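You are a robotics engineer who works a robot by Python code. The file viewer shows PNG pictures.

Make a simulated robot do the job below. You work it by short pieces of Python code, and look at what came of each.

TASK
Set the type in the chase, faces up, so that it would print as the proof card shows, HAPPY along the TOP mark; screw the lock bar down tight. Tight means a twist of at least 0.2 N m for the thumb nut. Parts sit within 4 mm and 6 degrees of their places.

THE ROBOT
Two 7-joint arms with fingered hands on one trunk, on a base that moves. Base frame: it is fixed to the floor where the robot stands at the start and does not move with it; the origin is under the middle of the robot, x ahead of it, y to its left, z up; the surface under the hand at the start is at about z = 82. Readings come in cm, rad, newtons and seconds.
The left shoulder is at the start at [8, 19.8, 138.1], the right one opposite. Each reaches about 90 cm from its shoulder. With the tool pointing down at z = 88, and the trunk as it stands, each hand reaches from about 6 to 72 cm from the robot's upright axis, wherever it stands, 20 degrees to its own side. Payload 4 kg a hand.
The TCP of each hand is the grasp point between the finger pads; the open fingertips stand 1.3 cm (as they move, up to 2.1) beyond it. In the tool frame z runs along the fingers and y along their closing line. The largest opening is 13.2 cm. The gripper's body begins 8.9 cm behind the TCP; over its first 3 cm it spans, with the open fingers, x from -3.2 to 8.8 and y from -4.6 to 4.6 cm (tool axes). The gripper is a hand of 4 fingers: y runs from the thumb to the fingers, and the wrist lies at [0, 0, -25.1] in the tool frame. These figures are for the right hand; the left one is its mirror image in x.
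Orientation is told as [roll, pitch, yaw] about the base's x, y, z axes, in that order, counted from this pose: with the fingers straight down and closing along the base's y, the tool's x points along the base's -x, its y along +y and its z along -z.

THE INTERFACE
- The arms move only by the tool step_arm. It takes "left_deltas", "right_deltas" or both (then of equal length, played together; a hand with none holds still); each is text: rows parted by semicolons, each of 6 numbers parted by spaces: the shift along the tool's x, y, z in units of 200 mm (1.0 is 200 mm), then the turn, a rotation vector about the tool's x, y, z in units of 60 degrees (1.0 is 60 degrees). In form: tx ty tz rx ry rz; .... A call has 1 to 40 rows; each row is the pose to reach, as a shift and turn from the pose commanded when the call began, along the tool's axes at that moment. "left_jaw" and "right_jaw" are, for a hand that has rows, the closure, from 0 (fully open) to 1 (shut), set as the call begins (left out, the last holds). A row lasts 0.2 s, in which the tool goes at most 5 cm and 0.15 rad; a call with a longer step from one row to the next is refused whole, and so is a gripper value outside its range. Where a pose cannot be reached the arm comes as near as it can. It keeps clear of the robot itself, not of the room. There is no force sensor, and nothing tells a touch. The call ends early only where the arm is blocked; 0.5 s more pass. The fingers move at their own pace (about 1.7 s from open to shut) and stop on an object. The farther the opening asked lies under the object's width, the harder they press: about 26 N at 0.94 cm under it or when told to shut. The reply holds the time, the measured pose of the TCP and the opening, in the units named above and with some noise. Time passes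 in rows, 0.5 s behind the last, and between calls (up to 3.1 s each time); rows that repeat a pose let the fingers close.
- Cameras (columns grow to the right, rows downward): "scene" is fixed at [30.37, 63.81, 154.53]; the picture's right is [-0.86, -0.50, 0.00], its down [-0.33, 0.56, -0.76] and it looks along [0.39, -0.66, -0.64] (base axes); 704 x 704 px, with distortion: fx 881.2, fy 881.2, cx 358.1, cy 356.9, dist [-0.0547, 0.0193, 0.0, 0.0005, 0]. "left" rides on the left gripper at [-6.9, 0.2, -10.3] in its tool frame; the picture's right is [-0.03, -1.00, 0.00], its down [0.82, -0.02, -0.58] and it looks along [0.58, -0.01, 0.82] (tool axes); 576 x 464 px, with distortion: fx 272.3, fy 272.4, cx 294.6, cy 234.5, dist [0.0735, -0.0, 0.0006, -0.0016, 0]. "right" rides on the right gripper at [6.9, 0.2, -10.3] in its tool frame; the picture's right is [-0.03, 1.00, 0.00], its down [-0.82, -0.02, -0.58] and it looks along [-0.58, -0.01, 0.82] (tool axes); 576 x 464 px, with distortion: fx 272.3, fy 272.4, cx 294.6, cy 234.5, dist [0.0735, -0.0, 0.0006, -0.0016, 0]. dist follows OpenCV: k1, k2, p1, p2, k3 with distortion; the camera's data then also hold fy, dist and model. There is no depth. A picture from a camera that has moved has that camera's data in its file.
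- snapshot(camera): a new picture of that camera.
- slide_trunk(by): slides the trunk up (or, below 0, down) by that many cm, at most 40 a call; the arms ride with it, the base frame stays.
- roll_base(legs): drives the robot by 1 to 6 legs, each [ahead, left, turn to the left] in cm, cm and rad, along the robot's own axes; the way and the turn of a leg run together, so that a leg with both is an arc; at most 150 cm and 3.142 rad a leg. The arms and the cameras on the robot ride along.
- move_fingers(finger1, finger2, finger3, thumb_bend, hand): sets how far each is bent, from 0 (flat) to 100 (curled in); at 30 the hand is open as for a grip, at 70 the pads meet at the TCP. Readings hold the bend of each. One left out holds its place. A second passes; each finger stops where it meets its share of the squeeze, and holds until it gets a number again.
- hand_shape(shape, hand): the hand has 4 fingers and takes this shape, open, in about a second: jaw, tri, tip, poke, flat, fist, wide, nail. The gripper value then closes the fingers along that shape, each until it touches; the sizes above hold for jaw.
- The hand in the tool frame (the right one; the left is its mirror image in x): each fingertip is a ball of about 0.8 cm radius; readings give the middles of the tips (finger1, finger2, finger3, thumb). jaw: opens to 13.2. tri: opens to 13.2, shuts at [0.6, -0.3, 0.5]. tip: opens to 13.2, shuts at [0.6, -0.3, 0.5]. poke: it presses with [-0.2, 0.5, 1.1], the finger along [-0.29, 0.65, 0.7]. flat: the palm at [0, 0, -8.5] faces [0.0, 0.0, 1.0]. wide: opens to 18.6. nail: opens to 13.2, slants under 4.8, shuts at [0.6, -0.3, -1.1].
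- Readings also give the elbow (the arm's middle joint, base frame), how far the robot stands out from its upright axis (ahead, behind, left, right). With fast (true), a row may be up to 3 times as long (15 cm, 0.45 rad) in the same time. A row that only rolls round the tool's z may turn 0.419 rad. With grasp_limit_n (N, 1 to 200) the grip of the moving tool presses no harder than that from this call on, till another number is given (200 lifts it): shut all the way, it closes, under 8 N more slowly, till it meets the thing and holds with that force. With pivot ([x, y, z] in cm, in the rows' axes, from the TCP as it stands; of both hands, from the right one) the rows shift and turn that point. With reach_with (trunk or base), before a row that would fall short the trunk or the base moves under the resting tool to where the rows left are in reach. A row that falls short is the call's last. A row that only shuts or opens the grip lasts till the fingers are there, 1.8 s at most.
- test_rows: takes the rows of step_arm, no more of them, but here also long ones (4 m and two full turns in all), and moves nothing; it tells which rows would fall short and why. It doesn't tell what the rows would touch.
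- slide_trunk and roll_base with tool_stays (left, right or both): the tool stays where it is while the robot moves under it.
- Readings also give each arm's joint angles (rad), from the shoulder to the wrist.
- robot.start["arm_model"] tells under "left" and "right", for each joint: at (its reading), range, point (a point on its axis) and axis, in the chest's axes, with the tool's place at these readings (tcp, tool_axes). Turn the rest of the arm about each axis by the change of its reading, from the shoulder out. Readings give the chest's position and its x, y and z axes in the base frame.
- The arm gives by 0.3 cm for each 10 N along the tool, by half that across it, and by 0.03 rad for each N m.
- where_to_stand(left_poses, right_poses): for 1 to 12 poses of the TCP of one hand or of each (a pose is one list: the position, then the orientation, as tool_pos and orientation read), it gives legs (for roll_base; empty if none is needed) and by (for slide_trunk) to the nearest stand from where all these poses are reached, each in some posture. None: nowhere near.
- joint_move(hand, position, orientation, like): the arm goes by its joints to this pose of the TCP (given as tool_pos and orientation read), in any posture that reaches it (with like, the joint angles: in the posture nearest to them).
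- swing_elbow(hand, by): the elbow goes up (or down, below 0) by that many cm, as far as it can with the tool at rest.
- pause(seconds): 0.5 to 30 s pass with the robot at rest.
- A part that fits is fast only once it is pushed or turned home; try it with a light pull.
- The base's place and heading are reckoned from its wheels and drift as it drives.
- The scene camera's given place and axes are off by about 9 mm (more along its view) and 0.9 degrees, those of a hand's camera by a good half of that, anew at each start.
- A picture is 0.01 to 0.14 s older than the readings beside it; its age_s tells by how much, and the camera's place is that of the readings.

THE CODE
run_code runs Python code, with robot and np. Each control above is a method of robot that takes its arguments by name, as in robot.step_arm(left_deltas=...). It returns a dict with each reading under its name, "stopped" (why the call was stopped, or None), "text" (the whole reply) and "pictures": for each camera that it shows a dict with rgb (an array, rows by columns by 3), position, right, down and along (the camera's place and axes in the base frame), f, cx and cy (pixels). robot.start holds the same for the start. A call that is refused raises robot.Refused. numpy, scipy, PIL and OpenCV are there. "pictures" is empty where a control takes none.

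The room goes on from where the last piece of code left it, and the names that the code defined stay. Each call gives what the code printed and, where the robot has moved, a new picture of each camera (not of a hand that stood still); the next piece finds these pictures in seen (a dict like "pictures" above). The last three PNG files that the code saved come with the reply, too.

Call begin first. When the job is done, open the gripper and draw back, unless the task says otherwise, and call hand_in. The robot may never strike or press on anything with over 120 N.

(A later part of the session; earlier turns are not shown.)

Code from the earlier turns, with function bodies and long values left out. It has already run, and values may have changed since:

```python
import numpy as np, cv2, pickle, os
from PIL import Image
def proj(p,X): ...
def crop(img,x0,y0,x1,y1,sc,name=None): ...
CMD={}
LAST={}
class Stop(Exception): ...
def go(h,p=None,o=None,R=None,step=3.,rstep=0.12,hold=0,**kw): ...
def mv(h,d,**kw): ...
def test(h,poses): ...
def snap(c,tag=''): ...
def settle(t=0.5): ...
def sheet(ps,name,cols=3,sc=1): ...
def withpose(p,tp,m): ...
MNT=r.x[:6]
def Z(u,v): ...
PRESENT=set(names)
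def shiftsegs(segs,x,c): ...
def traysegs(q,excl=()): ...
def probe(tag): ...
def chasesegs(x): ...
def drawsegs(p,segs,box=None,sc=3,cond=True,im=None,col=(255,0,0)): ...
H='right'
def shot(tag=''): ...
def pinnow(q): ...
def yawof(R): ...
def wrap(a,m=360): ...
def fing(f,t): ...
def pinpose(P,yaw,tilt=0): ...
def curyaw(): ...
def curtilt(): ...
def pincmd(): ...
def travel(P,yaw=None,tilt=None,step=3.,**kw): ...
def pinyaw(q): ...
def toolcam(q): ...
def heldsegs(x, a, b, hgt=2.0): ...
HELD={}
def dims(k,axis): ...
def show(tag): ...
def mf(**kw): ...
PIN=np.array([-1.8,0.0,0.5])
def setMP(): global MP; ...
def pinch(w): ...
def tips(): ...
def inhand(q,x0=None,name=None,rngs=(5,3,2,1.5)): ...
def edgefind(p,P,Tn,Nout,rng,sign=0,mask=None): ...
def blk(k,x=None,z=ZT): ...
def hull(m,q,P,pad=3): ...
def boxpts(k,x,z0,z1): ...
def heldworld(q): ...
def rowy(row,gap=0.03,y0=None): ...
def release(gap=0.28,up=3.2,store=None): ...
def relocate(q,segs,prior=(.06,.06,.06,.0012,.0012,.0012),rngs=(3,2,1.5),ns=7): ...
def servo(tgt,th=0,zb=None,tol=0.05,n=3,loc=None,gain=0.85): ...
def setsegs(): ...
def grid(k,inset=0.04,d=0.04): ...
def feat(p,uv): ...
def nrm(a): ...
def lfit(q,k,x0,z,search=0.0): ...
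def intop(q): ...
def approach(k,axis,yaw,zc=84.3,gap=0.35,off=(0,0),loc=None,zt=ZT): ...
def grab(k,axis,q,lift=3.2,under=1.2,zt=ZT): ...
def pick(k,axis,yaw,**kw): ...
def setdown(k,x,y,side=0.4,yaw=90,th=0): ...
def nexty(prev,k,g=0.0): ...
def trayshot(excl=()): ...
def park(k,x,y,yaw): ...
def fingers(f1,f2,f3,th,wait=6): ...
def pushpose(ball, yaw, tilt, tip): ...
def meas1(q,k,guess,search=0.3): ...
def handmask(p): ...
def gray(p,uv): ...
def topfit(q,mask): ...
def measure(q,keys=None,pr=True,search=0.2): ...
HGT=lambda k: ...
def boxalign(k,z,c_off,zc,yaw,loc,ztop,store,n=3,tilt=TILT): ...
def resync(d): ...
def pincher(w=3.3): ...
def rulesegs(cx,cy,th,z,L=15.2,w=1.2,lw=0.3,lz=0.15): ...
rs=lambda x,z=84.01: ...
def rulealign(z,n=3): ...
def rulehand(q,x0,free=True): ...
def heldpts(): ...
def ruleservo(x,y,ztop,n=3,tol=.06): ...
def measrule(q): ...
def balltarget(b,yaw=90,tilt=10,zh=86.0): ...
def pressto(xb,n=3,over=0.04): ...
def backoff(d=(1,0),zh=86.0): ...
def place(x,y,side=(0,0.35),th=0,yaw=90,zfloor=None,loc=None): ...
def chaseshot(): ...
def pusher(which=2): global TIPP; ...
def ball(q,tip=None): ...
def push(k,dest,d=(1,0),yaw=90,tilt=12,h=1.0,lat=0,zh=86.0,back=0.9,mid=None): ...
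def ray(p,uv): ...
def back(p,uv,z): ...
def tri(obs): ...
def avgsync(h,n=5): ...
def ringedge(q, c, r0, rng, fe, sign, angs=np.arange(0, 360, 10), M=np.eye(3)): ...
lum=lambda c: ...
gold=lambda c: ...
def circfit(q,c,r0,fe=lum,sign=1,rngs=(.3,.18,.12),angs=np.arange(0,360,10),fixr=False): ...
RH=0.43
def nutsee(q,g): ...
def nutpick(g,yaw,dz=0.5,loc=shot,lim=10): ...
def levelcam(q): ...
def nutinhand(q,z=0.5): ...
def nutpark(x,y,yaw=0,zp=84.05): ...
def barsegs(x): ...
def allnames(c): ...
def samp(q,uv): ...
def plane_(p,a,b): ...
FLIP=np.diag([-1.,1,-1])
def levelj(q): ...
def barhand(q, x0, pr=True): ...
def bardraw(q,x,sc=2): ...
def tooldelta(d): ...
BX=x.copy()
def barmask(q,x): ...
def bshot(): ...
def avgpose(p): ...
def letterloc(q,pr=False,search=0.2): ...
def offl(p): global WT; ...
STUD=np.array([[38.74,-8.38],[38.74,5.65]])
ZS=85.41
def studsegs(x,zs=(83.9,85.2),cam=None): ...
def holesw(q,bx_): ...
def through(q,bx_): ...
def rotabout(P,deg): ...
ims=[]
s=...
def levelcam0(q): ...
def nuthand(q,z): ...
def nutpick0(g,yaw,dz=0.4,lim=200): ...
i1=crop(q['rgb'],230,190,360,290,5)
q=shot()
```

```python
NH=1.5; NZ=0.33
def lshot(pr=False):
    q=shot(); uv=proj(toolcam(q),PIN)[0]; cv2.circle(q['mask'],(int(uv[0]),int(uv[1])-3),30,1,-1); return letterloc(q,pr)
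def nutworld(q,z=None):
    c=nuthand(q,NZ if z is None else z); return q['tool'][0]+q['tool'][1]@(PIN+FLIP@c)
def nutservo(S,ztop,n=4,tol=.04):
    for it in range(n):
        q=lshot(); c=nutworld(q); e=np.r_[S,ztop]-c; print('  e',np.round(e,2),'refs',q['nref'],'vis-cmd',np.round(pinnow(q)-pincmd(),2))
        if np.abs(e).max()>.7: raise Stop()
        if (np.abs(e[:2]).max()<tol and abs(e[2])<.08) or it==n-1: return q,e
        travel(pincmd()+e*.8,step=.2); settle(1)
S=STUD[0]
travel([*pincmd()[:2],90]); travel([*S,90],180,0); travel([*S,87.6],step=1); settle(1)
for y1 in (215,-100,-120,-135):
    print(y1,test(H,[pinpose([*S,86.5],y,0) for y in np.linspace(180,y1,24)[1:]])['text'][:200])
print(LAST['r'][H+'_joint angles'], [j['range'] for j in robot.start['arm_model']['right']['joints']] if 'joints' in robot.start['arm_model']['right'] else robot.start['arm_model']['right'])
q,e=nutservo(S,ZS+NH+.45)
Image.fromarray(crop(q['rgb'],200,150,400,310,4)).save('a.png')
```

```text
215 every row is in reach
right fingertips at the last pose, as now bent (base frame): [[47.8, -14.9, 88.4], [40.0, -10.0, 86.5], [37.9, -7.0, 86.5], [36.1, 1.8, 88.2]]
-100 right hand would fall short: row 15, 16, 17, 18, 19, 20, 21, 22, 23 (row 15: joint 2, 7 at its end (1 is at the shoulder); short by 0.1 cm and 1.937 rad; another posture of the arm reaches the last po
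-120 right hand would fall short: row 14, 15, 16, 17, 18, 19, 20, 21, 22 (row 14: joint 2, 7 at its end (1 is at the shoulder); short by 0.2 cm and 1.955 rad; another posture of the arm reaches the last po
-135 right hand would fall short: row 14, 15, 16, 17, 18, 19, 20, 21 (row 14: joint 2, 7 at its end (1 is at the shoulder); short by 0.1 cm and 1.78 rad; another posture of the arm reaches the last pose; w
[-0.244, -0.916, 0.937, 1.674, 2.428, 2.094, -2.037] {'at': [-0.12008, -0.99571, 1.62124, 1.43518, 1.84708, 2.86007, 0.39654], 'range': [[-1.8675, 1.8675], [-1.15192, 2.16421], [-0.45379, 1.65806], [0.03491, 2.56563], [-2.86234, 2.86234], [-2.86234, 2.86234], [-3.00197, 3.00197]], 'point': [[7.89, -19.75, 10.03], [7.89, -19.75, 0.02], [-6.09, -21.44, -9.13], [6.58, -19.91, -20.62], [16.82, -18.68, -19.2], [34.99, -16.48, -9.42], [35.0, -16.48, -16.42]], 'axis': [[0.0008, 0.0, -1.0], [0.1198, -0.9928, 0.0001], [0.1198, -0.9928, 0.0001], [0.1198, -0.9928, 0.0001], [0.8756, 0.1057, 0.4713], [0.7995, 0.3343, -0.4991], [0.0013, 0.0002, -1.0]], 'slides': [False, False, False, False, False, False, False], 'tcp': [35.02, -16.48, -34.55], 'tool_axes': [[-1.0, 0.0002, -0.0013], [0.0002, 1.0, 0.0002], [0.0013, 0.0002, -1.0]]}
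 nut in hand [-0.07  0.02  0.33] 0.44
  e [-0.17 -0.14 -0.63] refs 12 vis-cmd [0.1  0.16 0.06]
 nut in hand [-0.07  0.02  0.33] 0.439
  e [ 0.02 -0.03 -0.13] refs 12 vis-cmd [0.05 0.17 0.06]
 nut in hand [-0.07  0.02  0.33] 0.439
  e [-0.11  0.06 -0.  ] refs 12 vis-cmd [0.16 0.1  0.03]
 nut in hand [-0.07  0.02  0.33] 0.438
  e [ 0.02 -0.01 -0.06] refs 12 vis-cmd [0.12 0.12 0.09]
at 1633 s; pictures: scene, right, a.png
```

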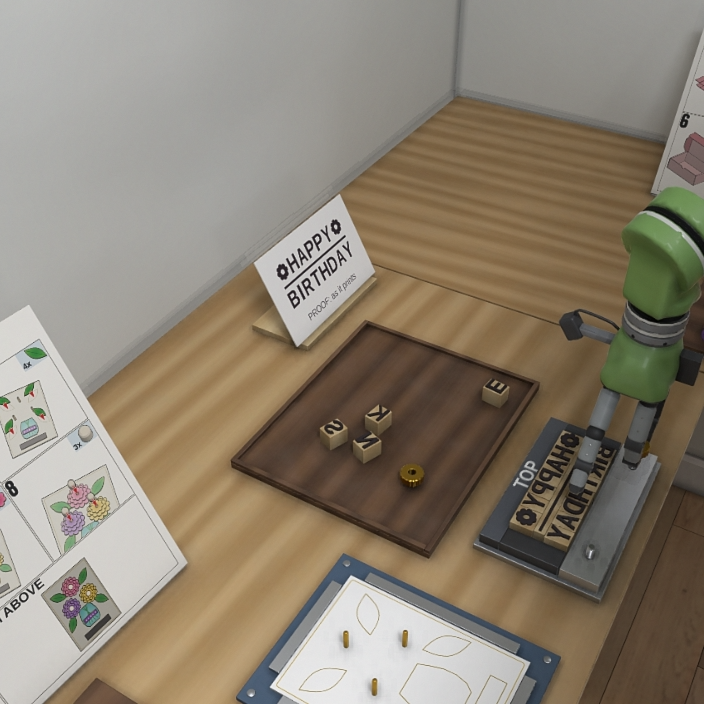

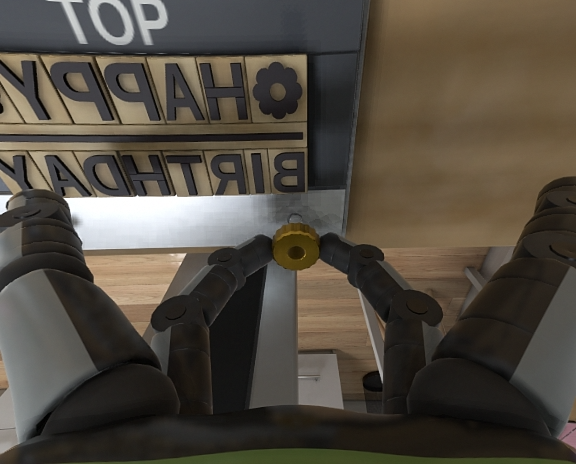

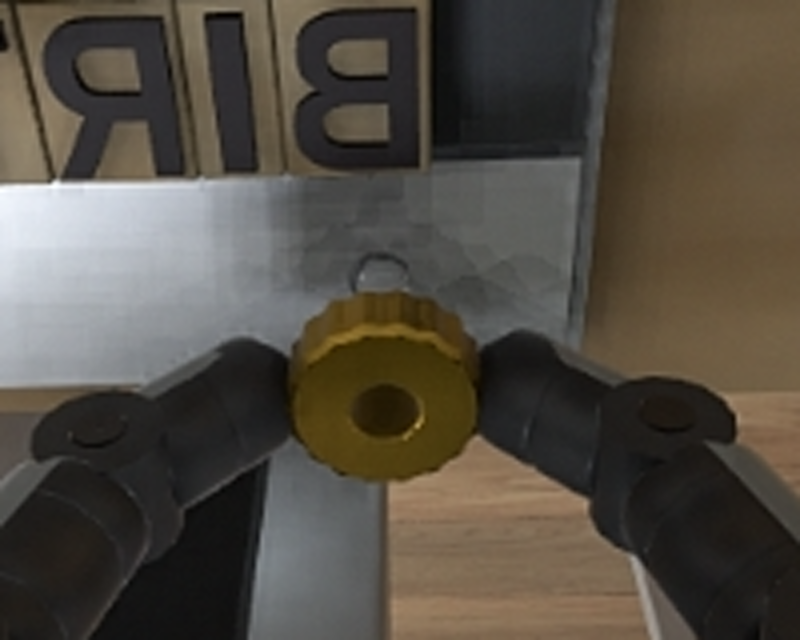

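```python
ims=[]
def nutstat(S,tag=''):
    q=lshot(); t=levelcam0(q); c,r,res=nutsee(t,[0,0,NZ]); uv=proj(t,c)[0]
    d=ray(q,uv); p=np.array(q['position']); s_=((np.array(S)-p[:2])@d[:2])/(d[:2]@d[:2]); X=p+s_*d
    print(tag,'yaw',round(curyaw()),'in hand',np.round(c[:2],2),'top z if on stud',round(X[2],2),'lat',np.round(X[:2]-S,2),'pin',np.round(pinnow(q),2),'vis-cmd',np.round(pinnow(q)-pincmd(),2),'refs',q['nref'])
    return q,X[2],c
for dz in (-.3,-.15,-.15,-.12):
    travel(pincmd()+[0,0,dz],step=.08); settle(1); q,z,c=nutstat(S); ims.append(crop(q['rgb'],245,195,345,285,5))
    if np.abs(c[:2]-[-.07,.02]).max()>.15: break
sheet(ims,'a.png',cols=2)
```

```text
yaw 180 in hand [-0.07  0.02] top z if on stud 87.23 lat [0.   0.11] pin [38.63 -8.25 86.84] vis-cmd [0.1  0.22 0.15] refs 12
 yaw 180 in hand [-0.07  0.02] top z if on stud 87.02 lat [0.   0.05] pin [38.68 -8.31 86.71] vis-cmd [0.15 0.16 0.16] refs 12
 yaw 180 in hand [-0.08  0.02] top z if on stud 86.8 lat [0.   0.09] pin [38.69 -8.27 86.51] vis-cmd [0.16 0.2  0.11] refs 12
 yaw 180 in hand [-0.11  0.02] top z if on stud 86.52 lat [0.   0.08] pin [38.79 -8.29 86.37] vis-cmd [0.26 0.18 0.1 ] refs 11
at 1640 s; pictures: scene, right, a.png
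```

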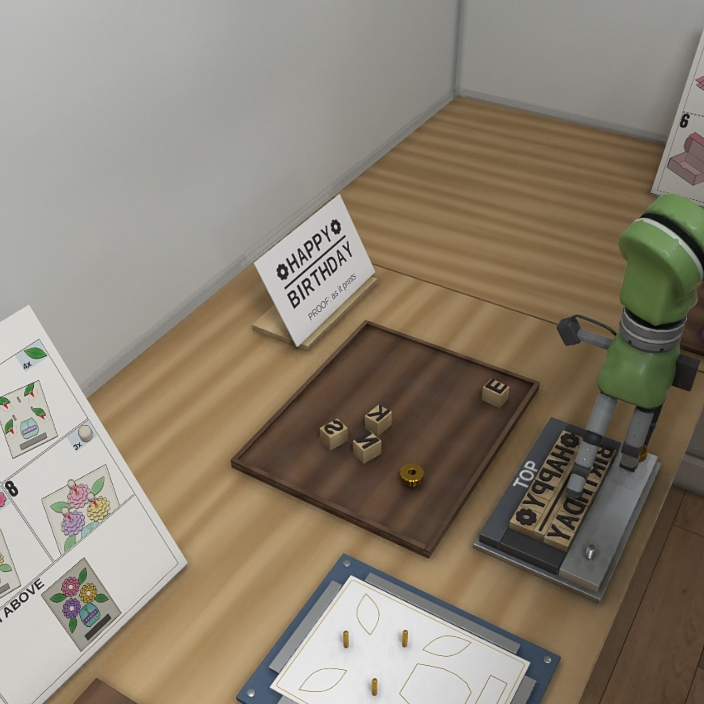

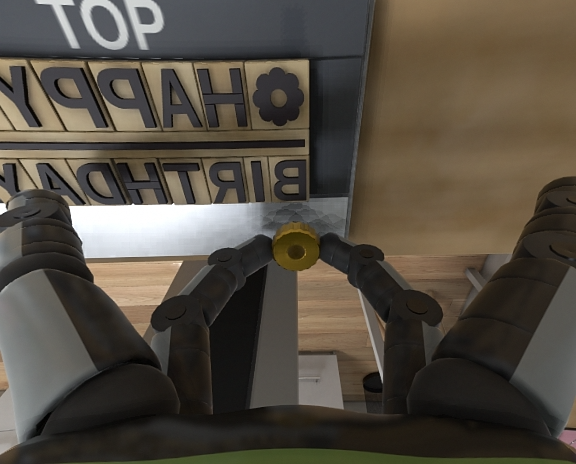

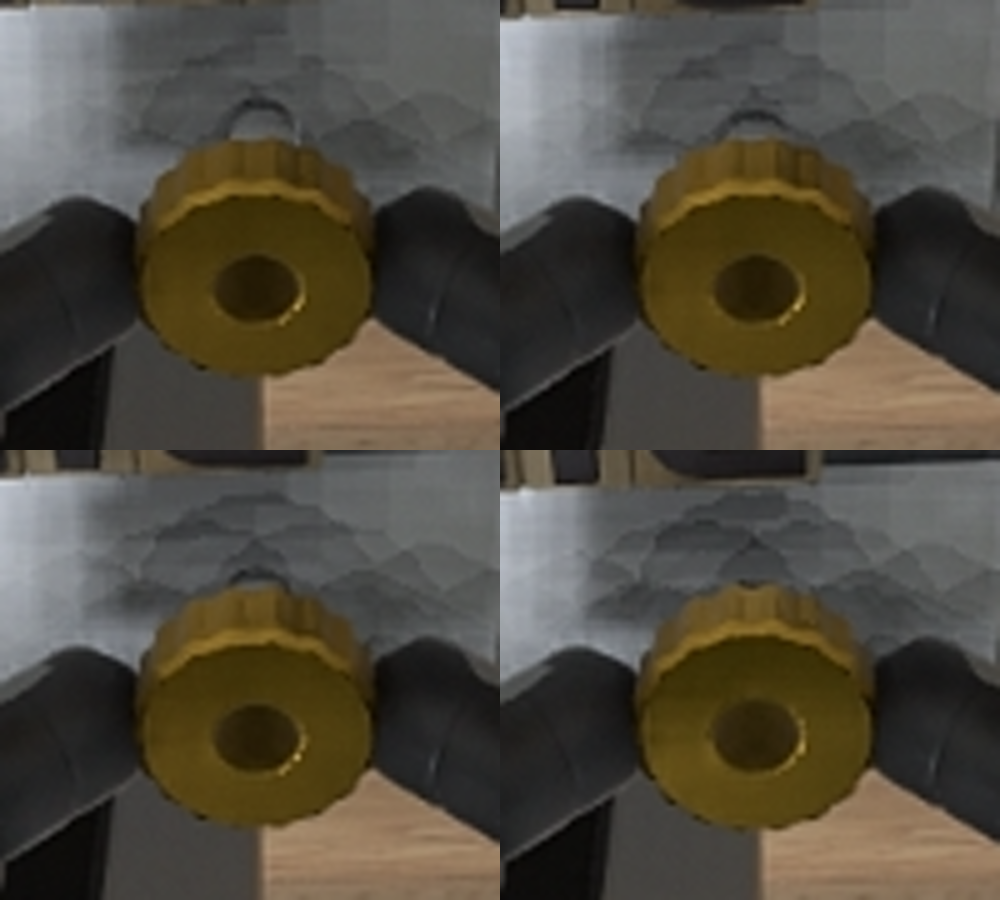

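```python
ims=[]
travel(pincmd()+[-.11,-.06,0],step=.08); settle(1); q,z,c=nutstat(S); ims.append(crop(q['rgb'],245,195,345,285,5))
for dz in (-.12,-.12,-.12):
    travel(pincmd()+[0,0,dz],step=.08); settle(1); q,z,c=nutstat(S); ims.append(crop(q['rgb'],245,195,345,285,5))
    if np.abs(c[:2]-[-.07,.02]).max()>.12 or (pinnow(q)-pincmd())[2]>.28: break
sheet(ims,'a.png',cols=2); print(tips())
```

```text
yaw 180 in hand [-0.07  0.02] top z if on stud 86.85 lat [-0.   -0.02] pin [38.58 -8.37 86.41] vis-cmd [0.16 0.16 0.14] refs 12
 yaw 180 in hand [-0.05  0.02] top z if on stud 86.77 lat [-0.   -0.05] pin [38.57 -8.41 86.3 ] vis-cmd [0.16 0.12 0.14] refs 11
 yaw 180 in hand [-0.03  0.01] top z if on stud 86.7 lat [-0.   -0.06] pin [38.56 -8.43 86.19] vis-cmd [0.14 0.11 0.15] refs 9
 yaw 180 in hand [-0.01 -0.01] top z if on stud 86.62 lat [-0.   -0.07] pin [38.56 -8.45 86.08] vis-cmd [0.14 0.08 0.16] refs 10
gap 2.04 mid -0.05 z 0.58 0.59 | spread [10.3 -1.3] [-10.07  -1.16]
at 1647 s; pictures: scene, right, a.png
```

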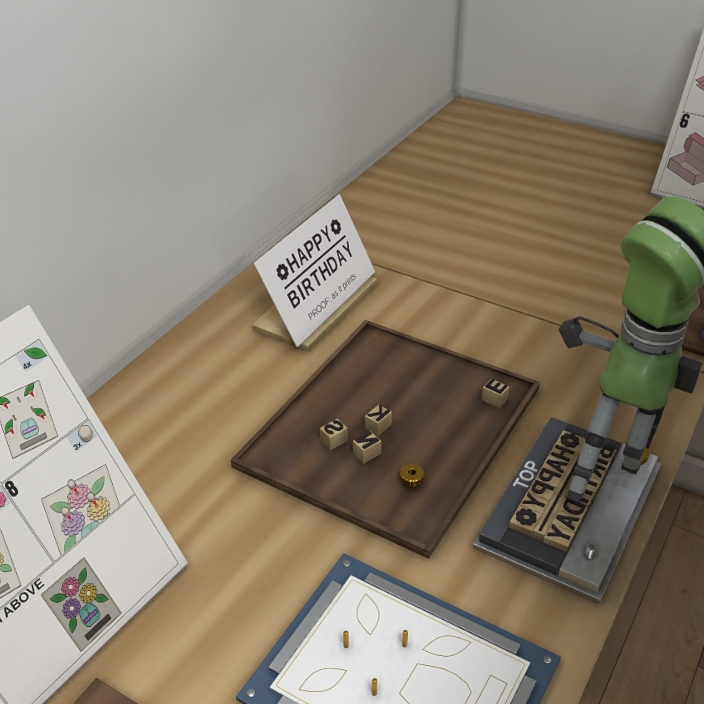

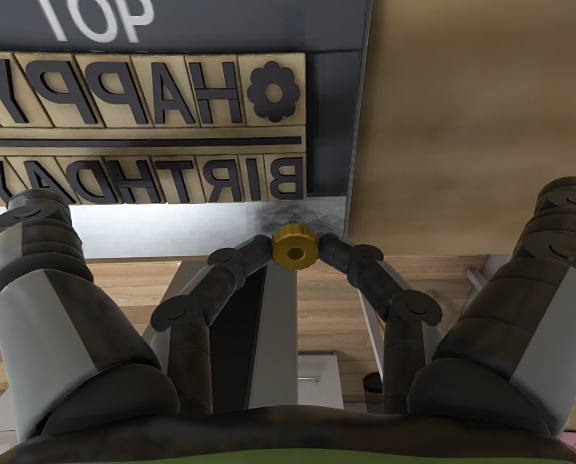

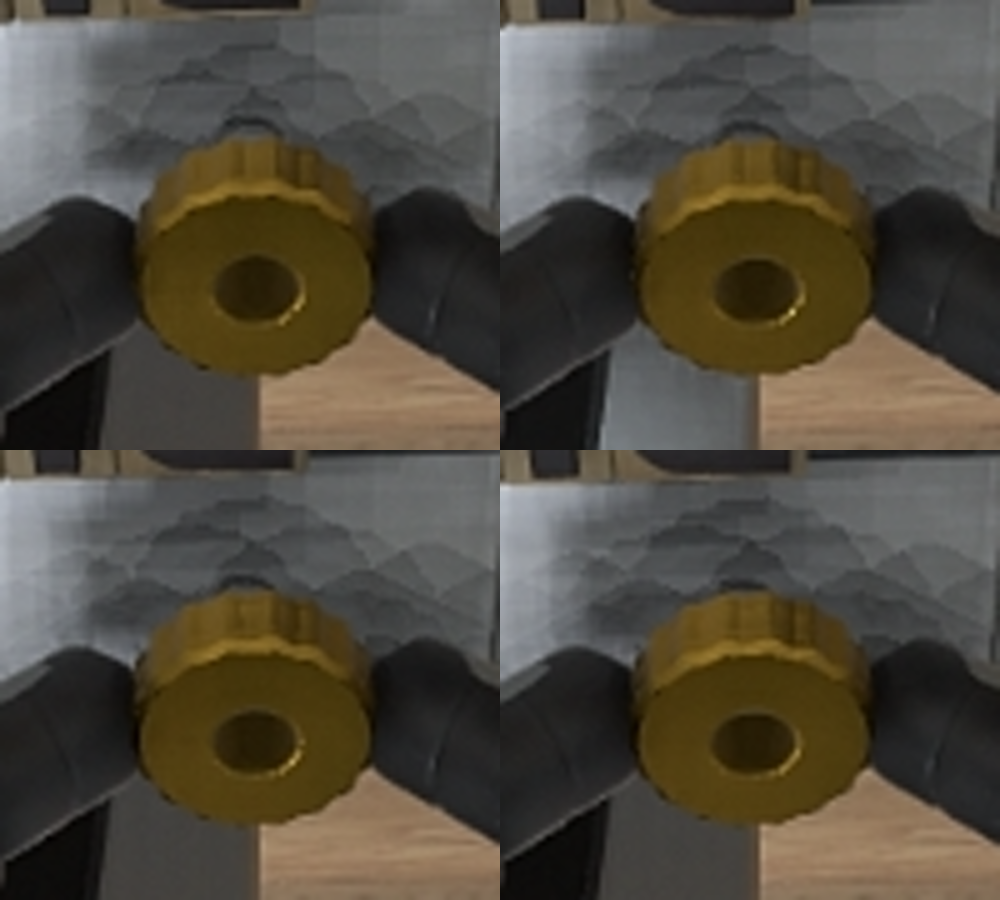

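```python
ims=[]
travel(pincmd()+[.1,.05,0],step=.08); settle(1); q,z,c=nutstat(S); ims.append(crop(q['rgb'],245,195,345,285,4))
for dz in (-.12,-.12,-.12,-.12,-.12):
    travel(pincmd()+[0,0,dz],step=.08); settle(1); q,z,c=nutstat(S); ims.append(crop(q['rgb'],245,195,345,285,4))
    if np.abs(c[:2]-[-.05,.02]).max()>.12 or (pinnow(q)-pincmd())[2]>.28: break
sheet(ims,'a.png',cols=3); print(tips())
```

```text
yaw 180 in hand [-0.06 -0.01] top z if on stud 86.46 lat [-0.   -0.06] pin [38.63 -8.45 86.08] vis-cmd [0.12 0.04 0.16] refs 11
 yaw 180 in hand [-0.08 -0.02] top z if on stud 86.26 lat [-0.   -0.01] pin [38.68 -8.41 85.95] vis-cmd [0.16 0.07 0.16] refs 9
 yaw 180 in hand [-0.09 -0.07] top z if on stud 86.15 lat [0.   0.02] pin [38.65 -8.43 85.81] vis-cmd [0.13 0.05 0.14] refs 10
 yaw 180 in hand [-0.04 -0.08] top z if on stud 86.15 lat [0.   0.02] pin [38.64 -8.44 85.75] vis-cmd [0.12 0.05 0.19] refs 10
 yaw 180 in hand [ 0.05 -0.04] top z if on stud 86.14 lat [0.   0.01] pin [38.68 -8.4  85.67] vis-cmd [0.16 0.08 0.23] refs 10
 yaw 180 in hand [ 0.07 -0.05] top z if on stud 86.14 lat [0.   0.02] pin [38.66 -8.41 85.62] vis-cmd [0.14 0.08 0.31] refs 10
gap 1.94 mid -0.10 z 0.62 0.59 | spread [10.3 -1.3] [-10.07  -1.16]
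at 1656 s; pictures: scene, right, a.png
```

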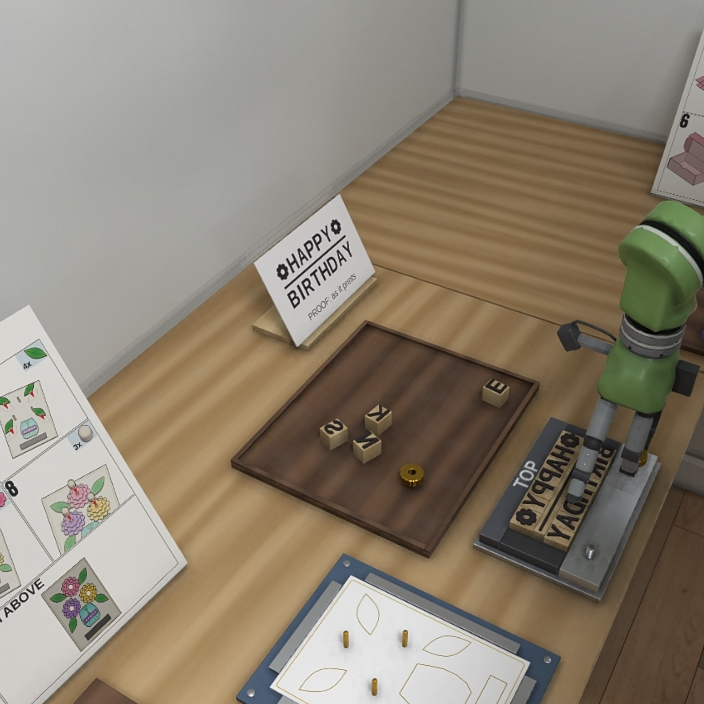

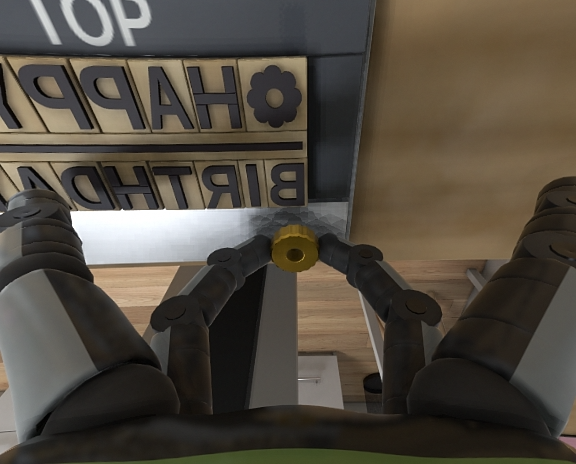

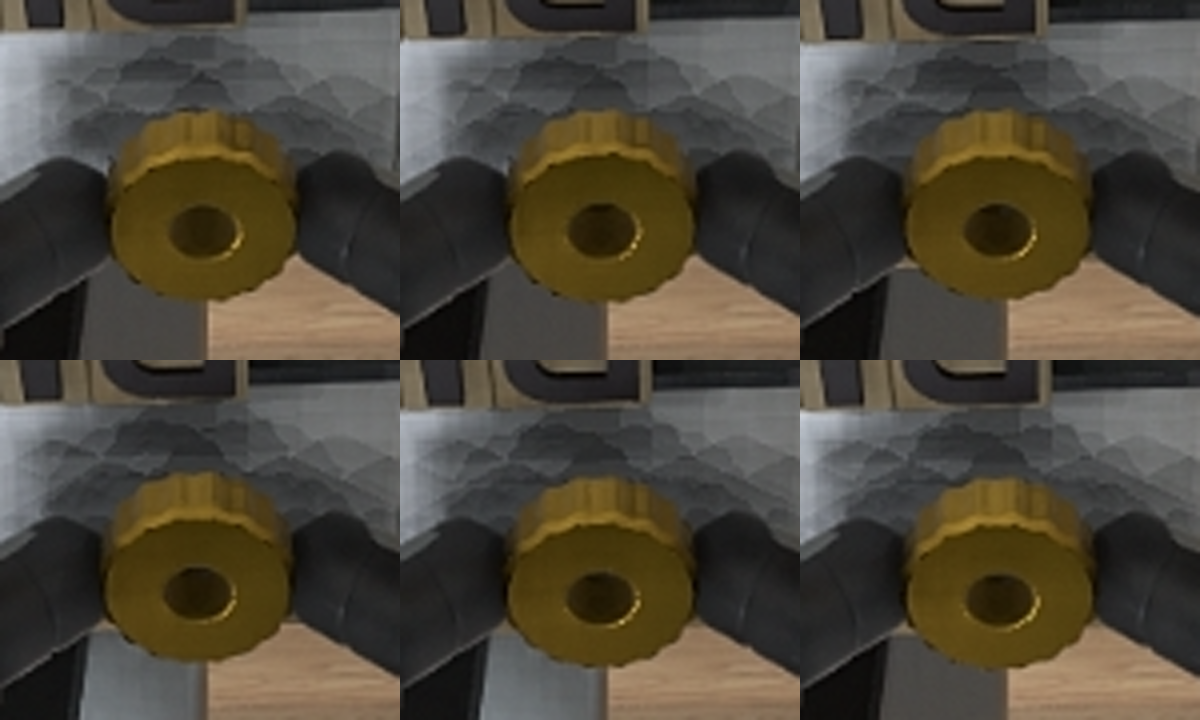

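```python
ims=[]
travel(pincmd()+[.06,.04,.04],step=.08); settle(.5)
for y in (165,150,135):
    travel(pincmd(),y,0); settle(1); q,z,c=nutstat(S); ims.append(crop(q['rgb'],245,195,345,285,4)); print(tips(),LAST['r'][H+'_orientation'])
sheet(ims,'a.png',cols=3)
```

```text
yaw 165 in hand [ 0.17 -0.05] top z if on stud 86.12 lat [0.01 0.05] pin [38.72 -8.37 85.56] vis-cmd [0.14 0.07 0.2 ] refs 5
gap 2.06 mid -0.02 z 0.64 0.53 | spread [10.3 -1.3] [-10.07  -1.16] [-0.001, -0.005, 2.883]
 yaw 150 in hand [ 0.19 -0.06] top z if on stud 86.15 lat [0.02 0.03] pin [38.68 -8.37 85.53] vis-cmd [0.11 0.07 0.17] refs 7
gap 1.94 mid -0.08 z 0.55 0.53 | spread [10.3 -1.3] [-10.07  -1.16] [0.004, -0.007, 2.624]
 yaw 135 in hand [ 0.21 -0.09] top z if on stud 86.15 lat [-0.01 -0.01] pin [38.66 -8.42 85.54] vis-cmd [0.08 0.02 0.18] refs 6
gap 1.95 mid -0.08 z 0.52 0.53 | spread [10.3 -1.3] [-10.07  -1.16] [-0.004, -0.005, 2.362]
at 1662 s; pictures: scene, right, a.png
```

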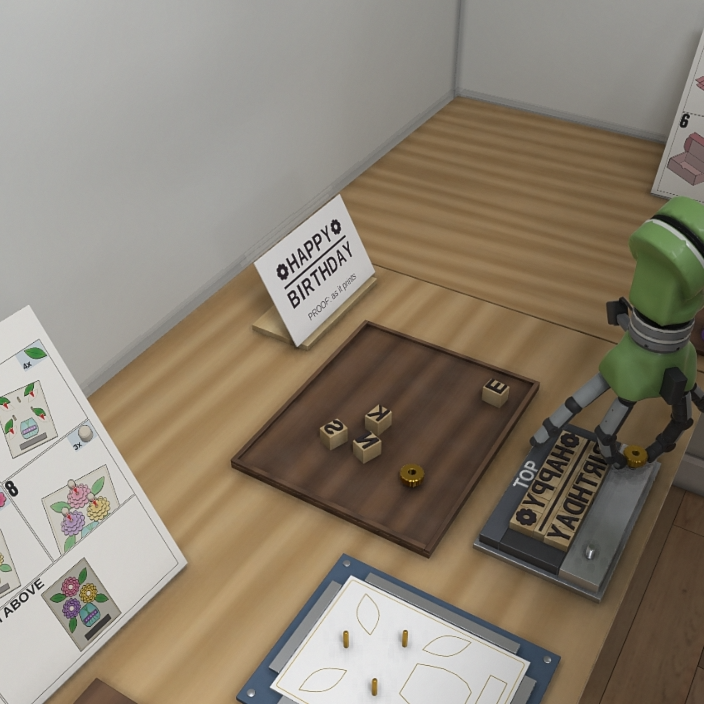

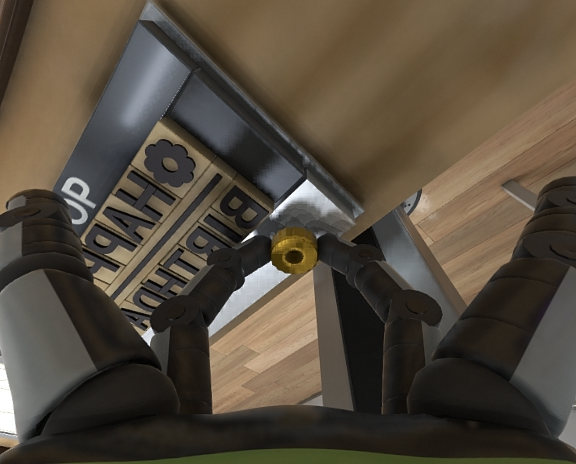

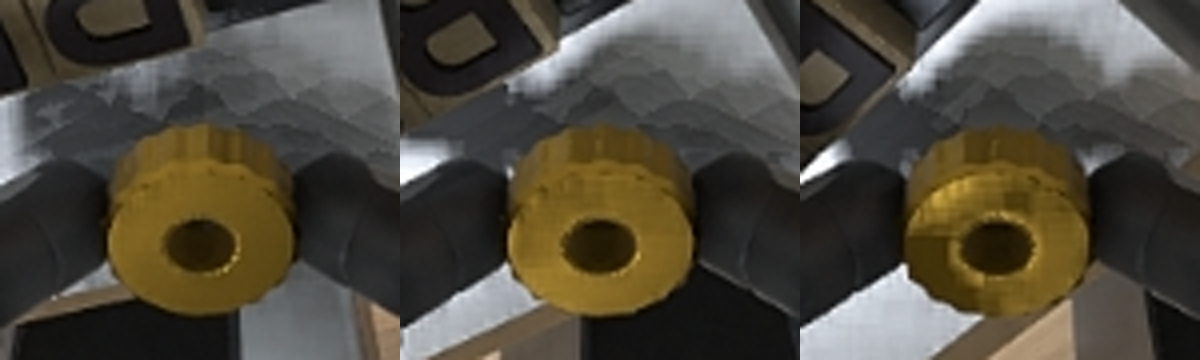

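```python
def fclear(S,yaw,zb,rad):
    y=np.radians(yaw); d=np.array([-np.sin(y),np.cos(y)]); best=9
    for sg in(1,-1):
        for t in np.linspace(0,2,9):
            p=np.r_[S+sg*d*(rad+t),zb+t*.8]
            o=np.maximum(np.maximum(np.array([40.86,-9.1,80])-p,p-np.array([47.1,6.35,84.95])),0); best=min(best,np.linalg.norm(o)-.85)
    return best
def window(S,zb,y0=180,rad=2.3,marg=.1,cap=50):
    hi=max(a for a in range(0,cap+1) if all(fclear(S,y0+b,zb,rad)>marg for b in range(0,a+1,2)))
    lo=max(a for a in range(0,cap+1) if all(fclear(S,y0-b,zb,rad)>marg for b in range(0,a+1,2)))
    return y0+hi,y0-lo
for zb in (85.75,85.5,85.25,85.05): print(zb,window(STUD[0],zb),window(STUD[1],zb))
OFF={}
def nutz(S,zguess):
    q=lshot(); c,r,res=nutsee(q,[*S,zguess]); d=ray(q,proj(q,c)[0]); p=np.array(q['position']); s_=((np.array(S)-p[:2])@d[:2])/(d[:2]@d[:2]); X=p+s_*d
    return q,X
def stroke(S,ztop,dz=.42,press=.08,lim=10,w=1.4,look=True):
    hi,lo=window(S,ztop-dz); hi=min(hi,226)
    pinch(2.95)
    off=OFF.get('o',np.array([.13,.08,.15]))
    travel(np.r_[S,ztop-dz]-off,hi,0); settle(.5)
    q,X=nutz(S,ztop); o=pinnow(q)-pincmd()
    if q['nref']>=4:
        ztop=X[2]; e=np.r_[S,ztop-dz]-pinnow(q)
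        if np.abs(e).max()>.45: print('e',e); raise Stop()
        if np.abs(e).max()>.07: travel(pincmd()+e*.8,step=.2)
        OFF['o']=.6*off+.4*o
    mv(H,[0,0,0],lim=lim); pinch(w); t1=tips()[:18]; qa=shot()
    travel(np.r_[S,pincmd()[2]]-np.r_[OFF['o'][:2],press],lo,0); settle(.5)
    q2,X2_=nutz(S,ztop)
    print('stroke',hi,lo,'top before',round(X[2],2),'after',round(X2_[2],2),'lat',np.round(X[:2]-S,2),np.round(X2_[:2]-S,2),'pin',np.round(pinnow(q2)-np.r_[S,X2_[2]],2),'refs',q['nref'],q2['nref'],t1,'|',tips()[:18])
    return (X[2]+X2_[2])/2,hi-lo,qa,q2
ZT1=86.14; TURN=45; ims=[]
for i in range(3):
    ZT1,a,qa,qb=stroke(S,ZT1); TURN+=a; ims+=[crop(qa['rgb'],245,195,345,285,4),crop(qb['rgb'],245,195,345,285,4)]
print(TURN,ZT1)
sheet(ims,'a.png',cols=2)
```

```text
85.75 (230, 135) (225, 130)
85.5 (230, 145) (215, 130)
85.25 (229, 149) (211, 131)
85.05 (227, 153) (207, 133)
stroke 226 137 top before 86.13 after 86.11 lat [-0.03  0.03] [-0. -0.] pin [-0.   -0.02 -0.49] refs 8 7 gap 1.96 mid -0.05 | gap 1.95 mid 0.02 
stroke 226 139 top before 86.11 after 86.08 lat [-0.03  0.03] [0.01 0.01] pin [ 0.05 -0.03 -0.52] refs 8 7 gap 2.07 mid -0.02 | gap 2.07 mid -0.02
stroke 226 139 top before 86.08 after 86.03 lat [-0.03  0.03] [0. 0.] pin [ 0.06  0.01 -0.43] refs 8 9 gap 2.06 mid 0.00  | gap 2.05 mid -0.01
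308 86.05408781570517
at 1691 s; pictures: scene, right, a.png
```

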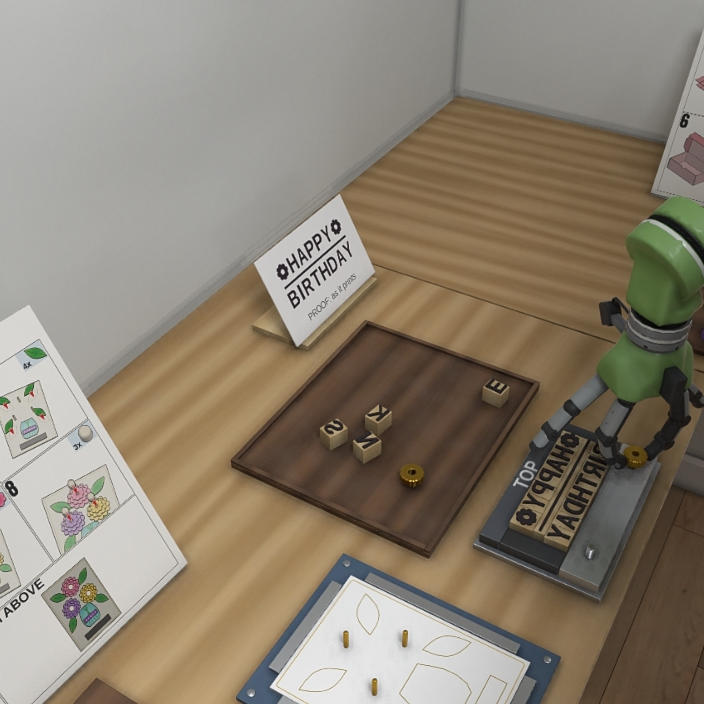

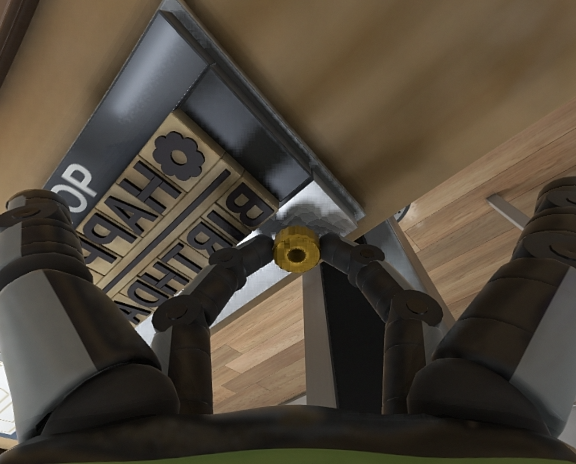

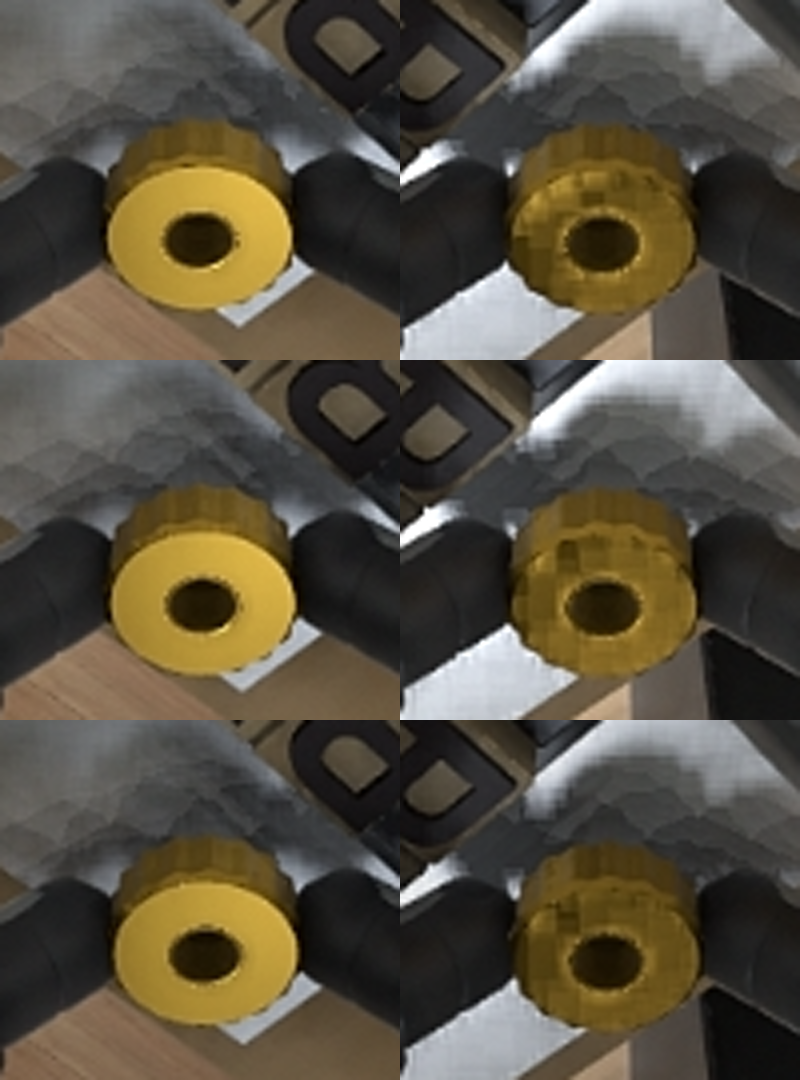

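```python
import time
t0=time.time()
for i in range(12):
    ZT1,a,qa,qb=stroke(S,ZT1,dz=.38,press=.03); TURN+=a
print(TURN,ZT1,time.time()-t0)
sheet([crop(qa['rgb'],245,195,345,285,5),crop(qb['rgb'],245,195,345,285,5)],'a.png',cols=2)
```

```text
stroke 226 139 top before 86.06 after 86.0 lat [-0.02  0.02] [0. 0.] pin [-0.08  0.01 -0.46] refs 8 7 gap 2.10 mid 0.08  | gap 2.13 mid -0.02
stroke 226 141 top before 86.0 after 85.98 lat [-0.03  0.03] [0. 0.] pin [ 0.02  0.01 -0.39] refs 8 7 gap 2.12 mid 0.00  | gap 2.12 mid 0.00 
stroke 226 141 top before 85.98 after 85.95 lat [-0.02  0.02] [0.01 0.01] pin [-0.02  0.02 -0.5 ] refs 8 7 gap 2.17 mid -0.01 | gap 2.13 mid -0.01
stroke 226 143 top before 85.96 after 85.92 lat [-0.02  0.02] [0.01 0.01] pin [-0.05  0.06 -0.4 ] refs 8 7 gap 1.89 mid -0.02 | gap 1.89 mid -0.02
stroke 226 143 top before 85.93 after 85.87 lat [-0.02  0.02] [0.02 0.02] pin [ 0.01  0.04 -0.48] refs 8 5 gap 2.14 mid 0.08  | gap 2.14 mid 0.08 
stroke 226 143 top before 85.89 after 85.87 lat [-0.01  0.01] [0. 0.] pin [-0.03 -0.   -0.33] refs 8 7 gap 2.28 mid 0.02  | gap 2.12 mid -0.06
stroke 226 145 top before 85.87 after 85.83 lat [-0.02  0.02] [0.01 0.02] pin [ 0.06  0.12 -0.42] refs 8 7 gap 2.13 mid -0.07 | gap 1.96 mid 0.11 
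stroke 226 145 top before 85.84 after 85.81 lat [-0.02  0.02] [0.01 0.01] pin [ 0.01 -0.01 -0.43] refs 8 6 gap 2.21 mid -0.02 | gap 2.13 mid -0.05
stroke 226 145 top before 85.82 after 85.77 lat [-0.01  0.01] [0.01 0.01] pin [ 0.01  0.01 -0.5 ] refs 8 7 gap 2.20 mid 0.02  | gap 2.03 mid -0.01
stroke 226 145 top before 85.79 after 85.76 lat [-0.02  0.02] [0.01 0.01] pin [-0.02 -0.03 -0.41] refs 8 6 gap 2.13 mid -0.10 | gap 2.13 mid -0.10
stroke 226 147 top before 85.76 after 85.74 lat [-0.02  0.02] [0.01 0.01] pin [ 0.16  0.09 -0.46] refs 8 6 gap 2.32 mid -0.01 | gap 2.08 mid 0.15 
stroke 226 147 top before 85.74 after 85.71 lat [-0.02  0.02] [0.01 0.01] pin [ 0.05  0.02 -0.45] refs 8 6 gap 2.14 mid -0.06 | gap 1.95 mid 0.02 
1296 85.72912546628814 205.23791432380676
at 1804 s; pictures: scene, right, a.png
```

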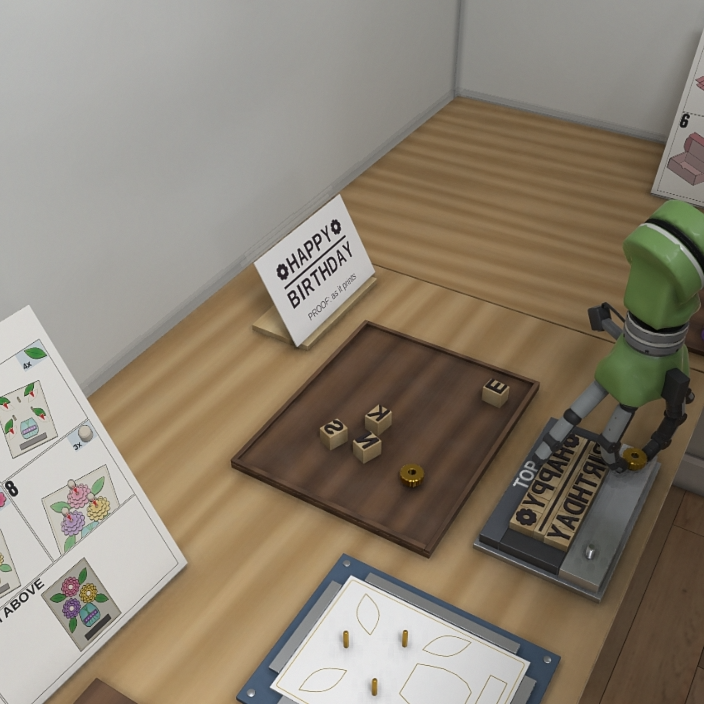

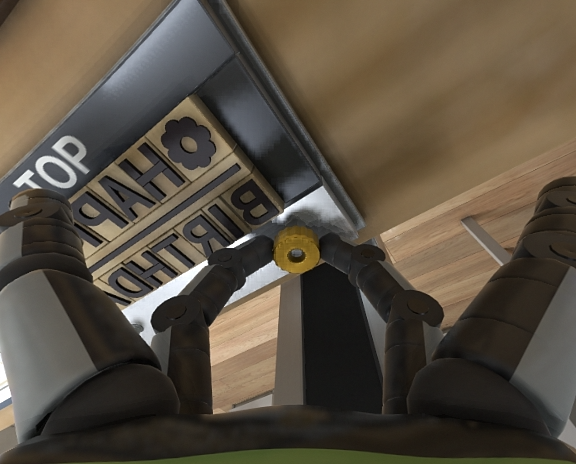

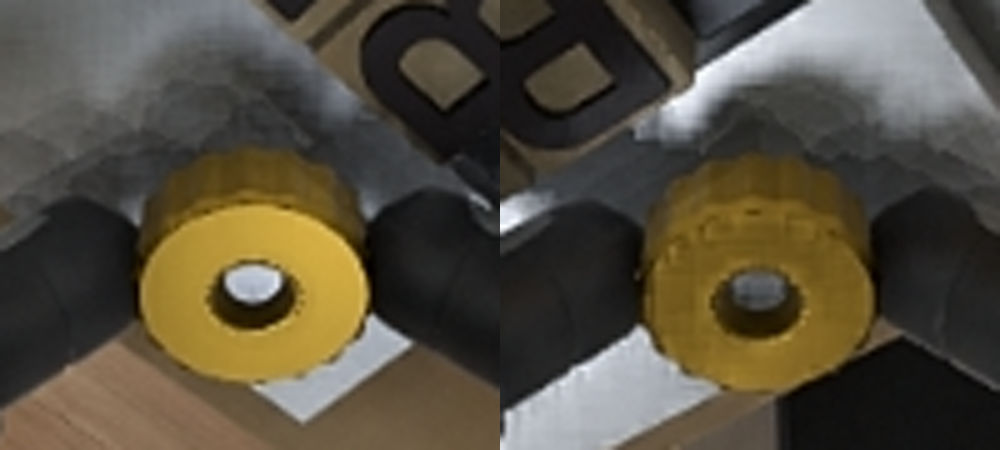

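```python
rb=lambda c:c[...,0]*.6+c[...,1]*.4-c[...,2]
def nutsee(q,g):
    g=np.array(g,float)
    G=np.mgrid[-.4:.41:.08,-.4:.41:.08].reshape(2,-1).T; a=np.radians(np.arange(0,360,30)); ring=np.c_[np.cos(a),np.sin(a),0*a]
    sc=[rb(samp(q,proj(q,g+[*d,0]+ring*.62))).mean()-rb(samp(q,proj(q,g+[*d,0]+ring*.28))).mean() for d in G]
    return circfit(q,g+[*G[np.argmax(sc)],0],.44,rb,1,rngs=(.15,.1),fixr=True)
def nutc(q,S,zg):
    c,r,res=nutsee(q,[*S,zg]); d=ray(q,proj(q,c)[0]); p=np.array(q['position']); s_=((np.array(S)-p[:2])@d[:2])/(d[:2]@d[:2]); return p+s_*d
def unwrap(q,X,angs,dzs,r=1.25):
    A,Z=np.meshgrid(np.radians(angs),dzs); P=X+np.stack([r*np.cos(A),r*np.sin(A),Z],-1)
    return samp(q,proj(q,P.reshape(-1,3))).reshape(*A.shape,3)
ims=[]
for q in (letterloc(qa),qb):
    X=nutc(q,S,ZT1); a0=np.degrees(np.arctan2(*(q['position']-X)[1::-1])); print(X,a0)
    U=unwrap(q,X,a0+np.arange(-70,70,.5),np.arange(.3,-2,-.02)); ims.append(cv2.resize(np.clip(U*1.5,0,255).astype(np.uint8),None,fx=3,fy=3))
sheet(ims,'a.png',cols=1)
```

```text
[38.727 -8.367 85.781] 44.49245431695179
[38.744 -8.374 85.722] -34.38098274740721
at 1804 s; pictures: a.png
```

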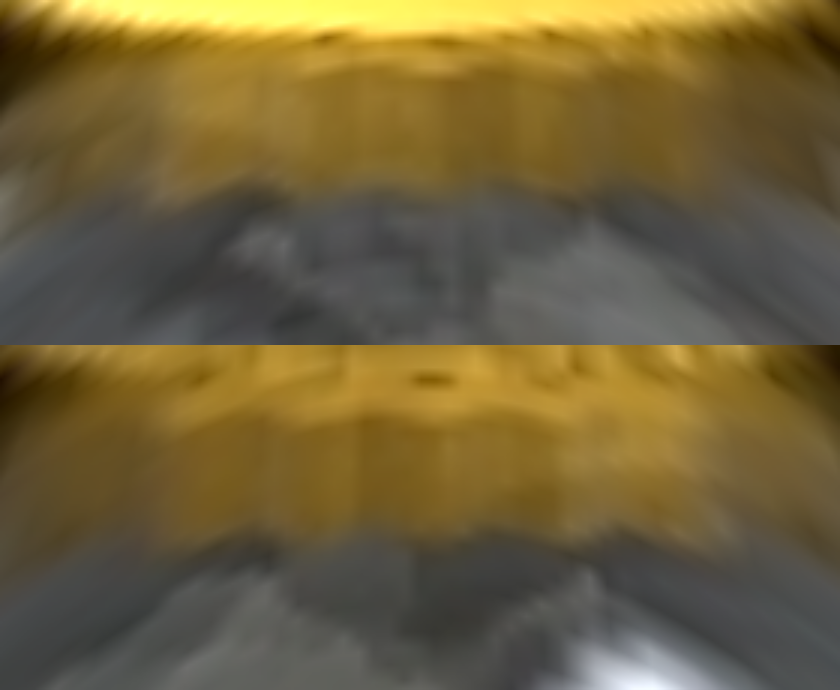

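```python
def kphase(q,X):
    a0=np.degrees(np.arctan2(*(q['position']-X)[1::-1])); an=a0+np.arange(-45,45,.75); dzs=np.arange(-.6,-1.45,-.02)
    U=unwrap(q,X,an,dzs); g=(U[...,0]-U[...,2])/(U[...,0]+U[...,2]+10); g=np.clip((g-.08)/.32,0,1); h=g.sum(0)*.02
    t=(an-a0)/45; B=np.c_[np.cos(16*np.radians(an)),np.sin(16*np.radians(an)),t**0,t,t**2]; w=np.linalg.lstsq(B,h,rcond=None)[0]
    return np.degrees(np.arctan2(w[1],w[0]))/16%22.5,np.hypot(*w[:2])
def nutz(S,zg):
    q=lshot(); X=nutc(q,S,zg); q['ph']=kphase(q,X); return q,X
wr=lambda a:(a+11.25)%22.5-11.25
def stroke(S,ztop,dz=.38,press=.03,lim=10,w=1.4,span=79):
    hi,lo=window(S,ztop-dz); hi=min(hi,226); lo=max(lo,hi-span)
    pinch(2.95); off=OFF['o']
    travel(np.r_[S,ztop-dz]-off,hi,0); settle(.5)
    q,X=nutz(S,ztop); o=pinnow(q)-pincmd()
    if q['nref']>=4:
        ztop=X[2]; e=np.r_[S,ztop-dz]-pinnow(q)
        if np.abs(e).max()>.45: print('e',e); raise Stop()
        if np.abs(e).max()>.07: travel(pincmd()+e*.8,step=.2)
        OFF['o']=.6*off+.4*o
    mv(H,[0,0,0],lim=lim); pinch(w); t1=tips()[:8]
    travel(np.r_[S,pincmd()[2]]-np.r_[OFF['o'][:2],press],lo,0); settle(.5)
    q2,X2_=nutz(S,ztop); dph=q2['ph'][0]-q['ph'][0]; slip=wr(dph+(hi-lo))
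    print('stroke',hi,lo,'top',round(X[2],2),round(X2_[2],2),'phase',round(q['ph'][0],1),round(q2['ph'][0],1),'amp',round(q['ph'][1],3),round(q2['ph'][1],3),'slip',round(slip,1),'pin',np.round(pinnow(q2)-np.r_[S,X2_[2]],2),t1,tips()[:8])
    return (X[2]+X2_[2])/2,hi-lo,q,q2,slip
for i in range(9):
    ZT1,a,qa,qb,slip=stroke(S,ZT1); TURN+=a
    if abs(slip)>6.5: break
print(TURN,ZT1)
sheet([crop(qa['rgb'],245,195,345,285,5),crop(qb['rgb'],245,195,345,285,5)],'a.png',cols=2)
```

```text
stroke 226 147 top 85.75 85.71 phase 3.4 18.6 amp 0.021 0.021 slip 4.2 pin [ 0.02 -0.06 -0.43] gap 2.15 gap 2.08
stroke 226 147 top 85.74 85.69 phase 11.3 19.1 amp 0.012 0.016 slip -3.2 pin [ 0.02  0.1  -0.51] gap 2.26 gap 2.10
stroke 226 147 top 85.71 85.66 phase 12.0 17.7 amp 0.01 0.019 slip -5.3 pin [ 0.03 -0.05 -0.39] gap 2.20 gap 2.06
stroke 226 149 top 85.68 85.62 phase 10.0 1.5 amp 0.011 0.01 slip 1.0 pin [-0.03 -0.03 -0.49] gap 1.92 gap 2.11
stroke 226 149 top 85.67 85.61 phase 16.2 18.1 amp 0.013 0.015 slip -11.1 pin [ 0.13 -0.1  -0.48] gap 2.25 gap 2.17
1687 85.64215707619852
at 1849 s; pictures: scene, right, a.png
```

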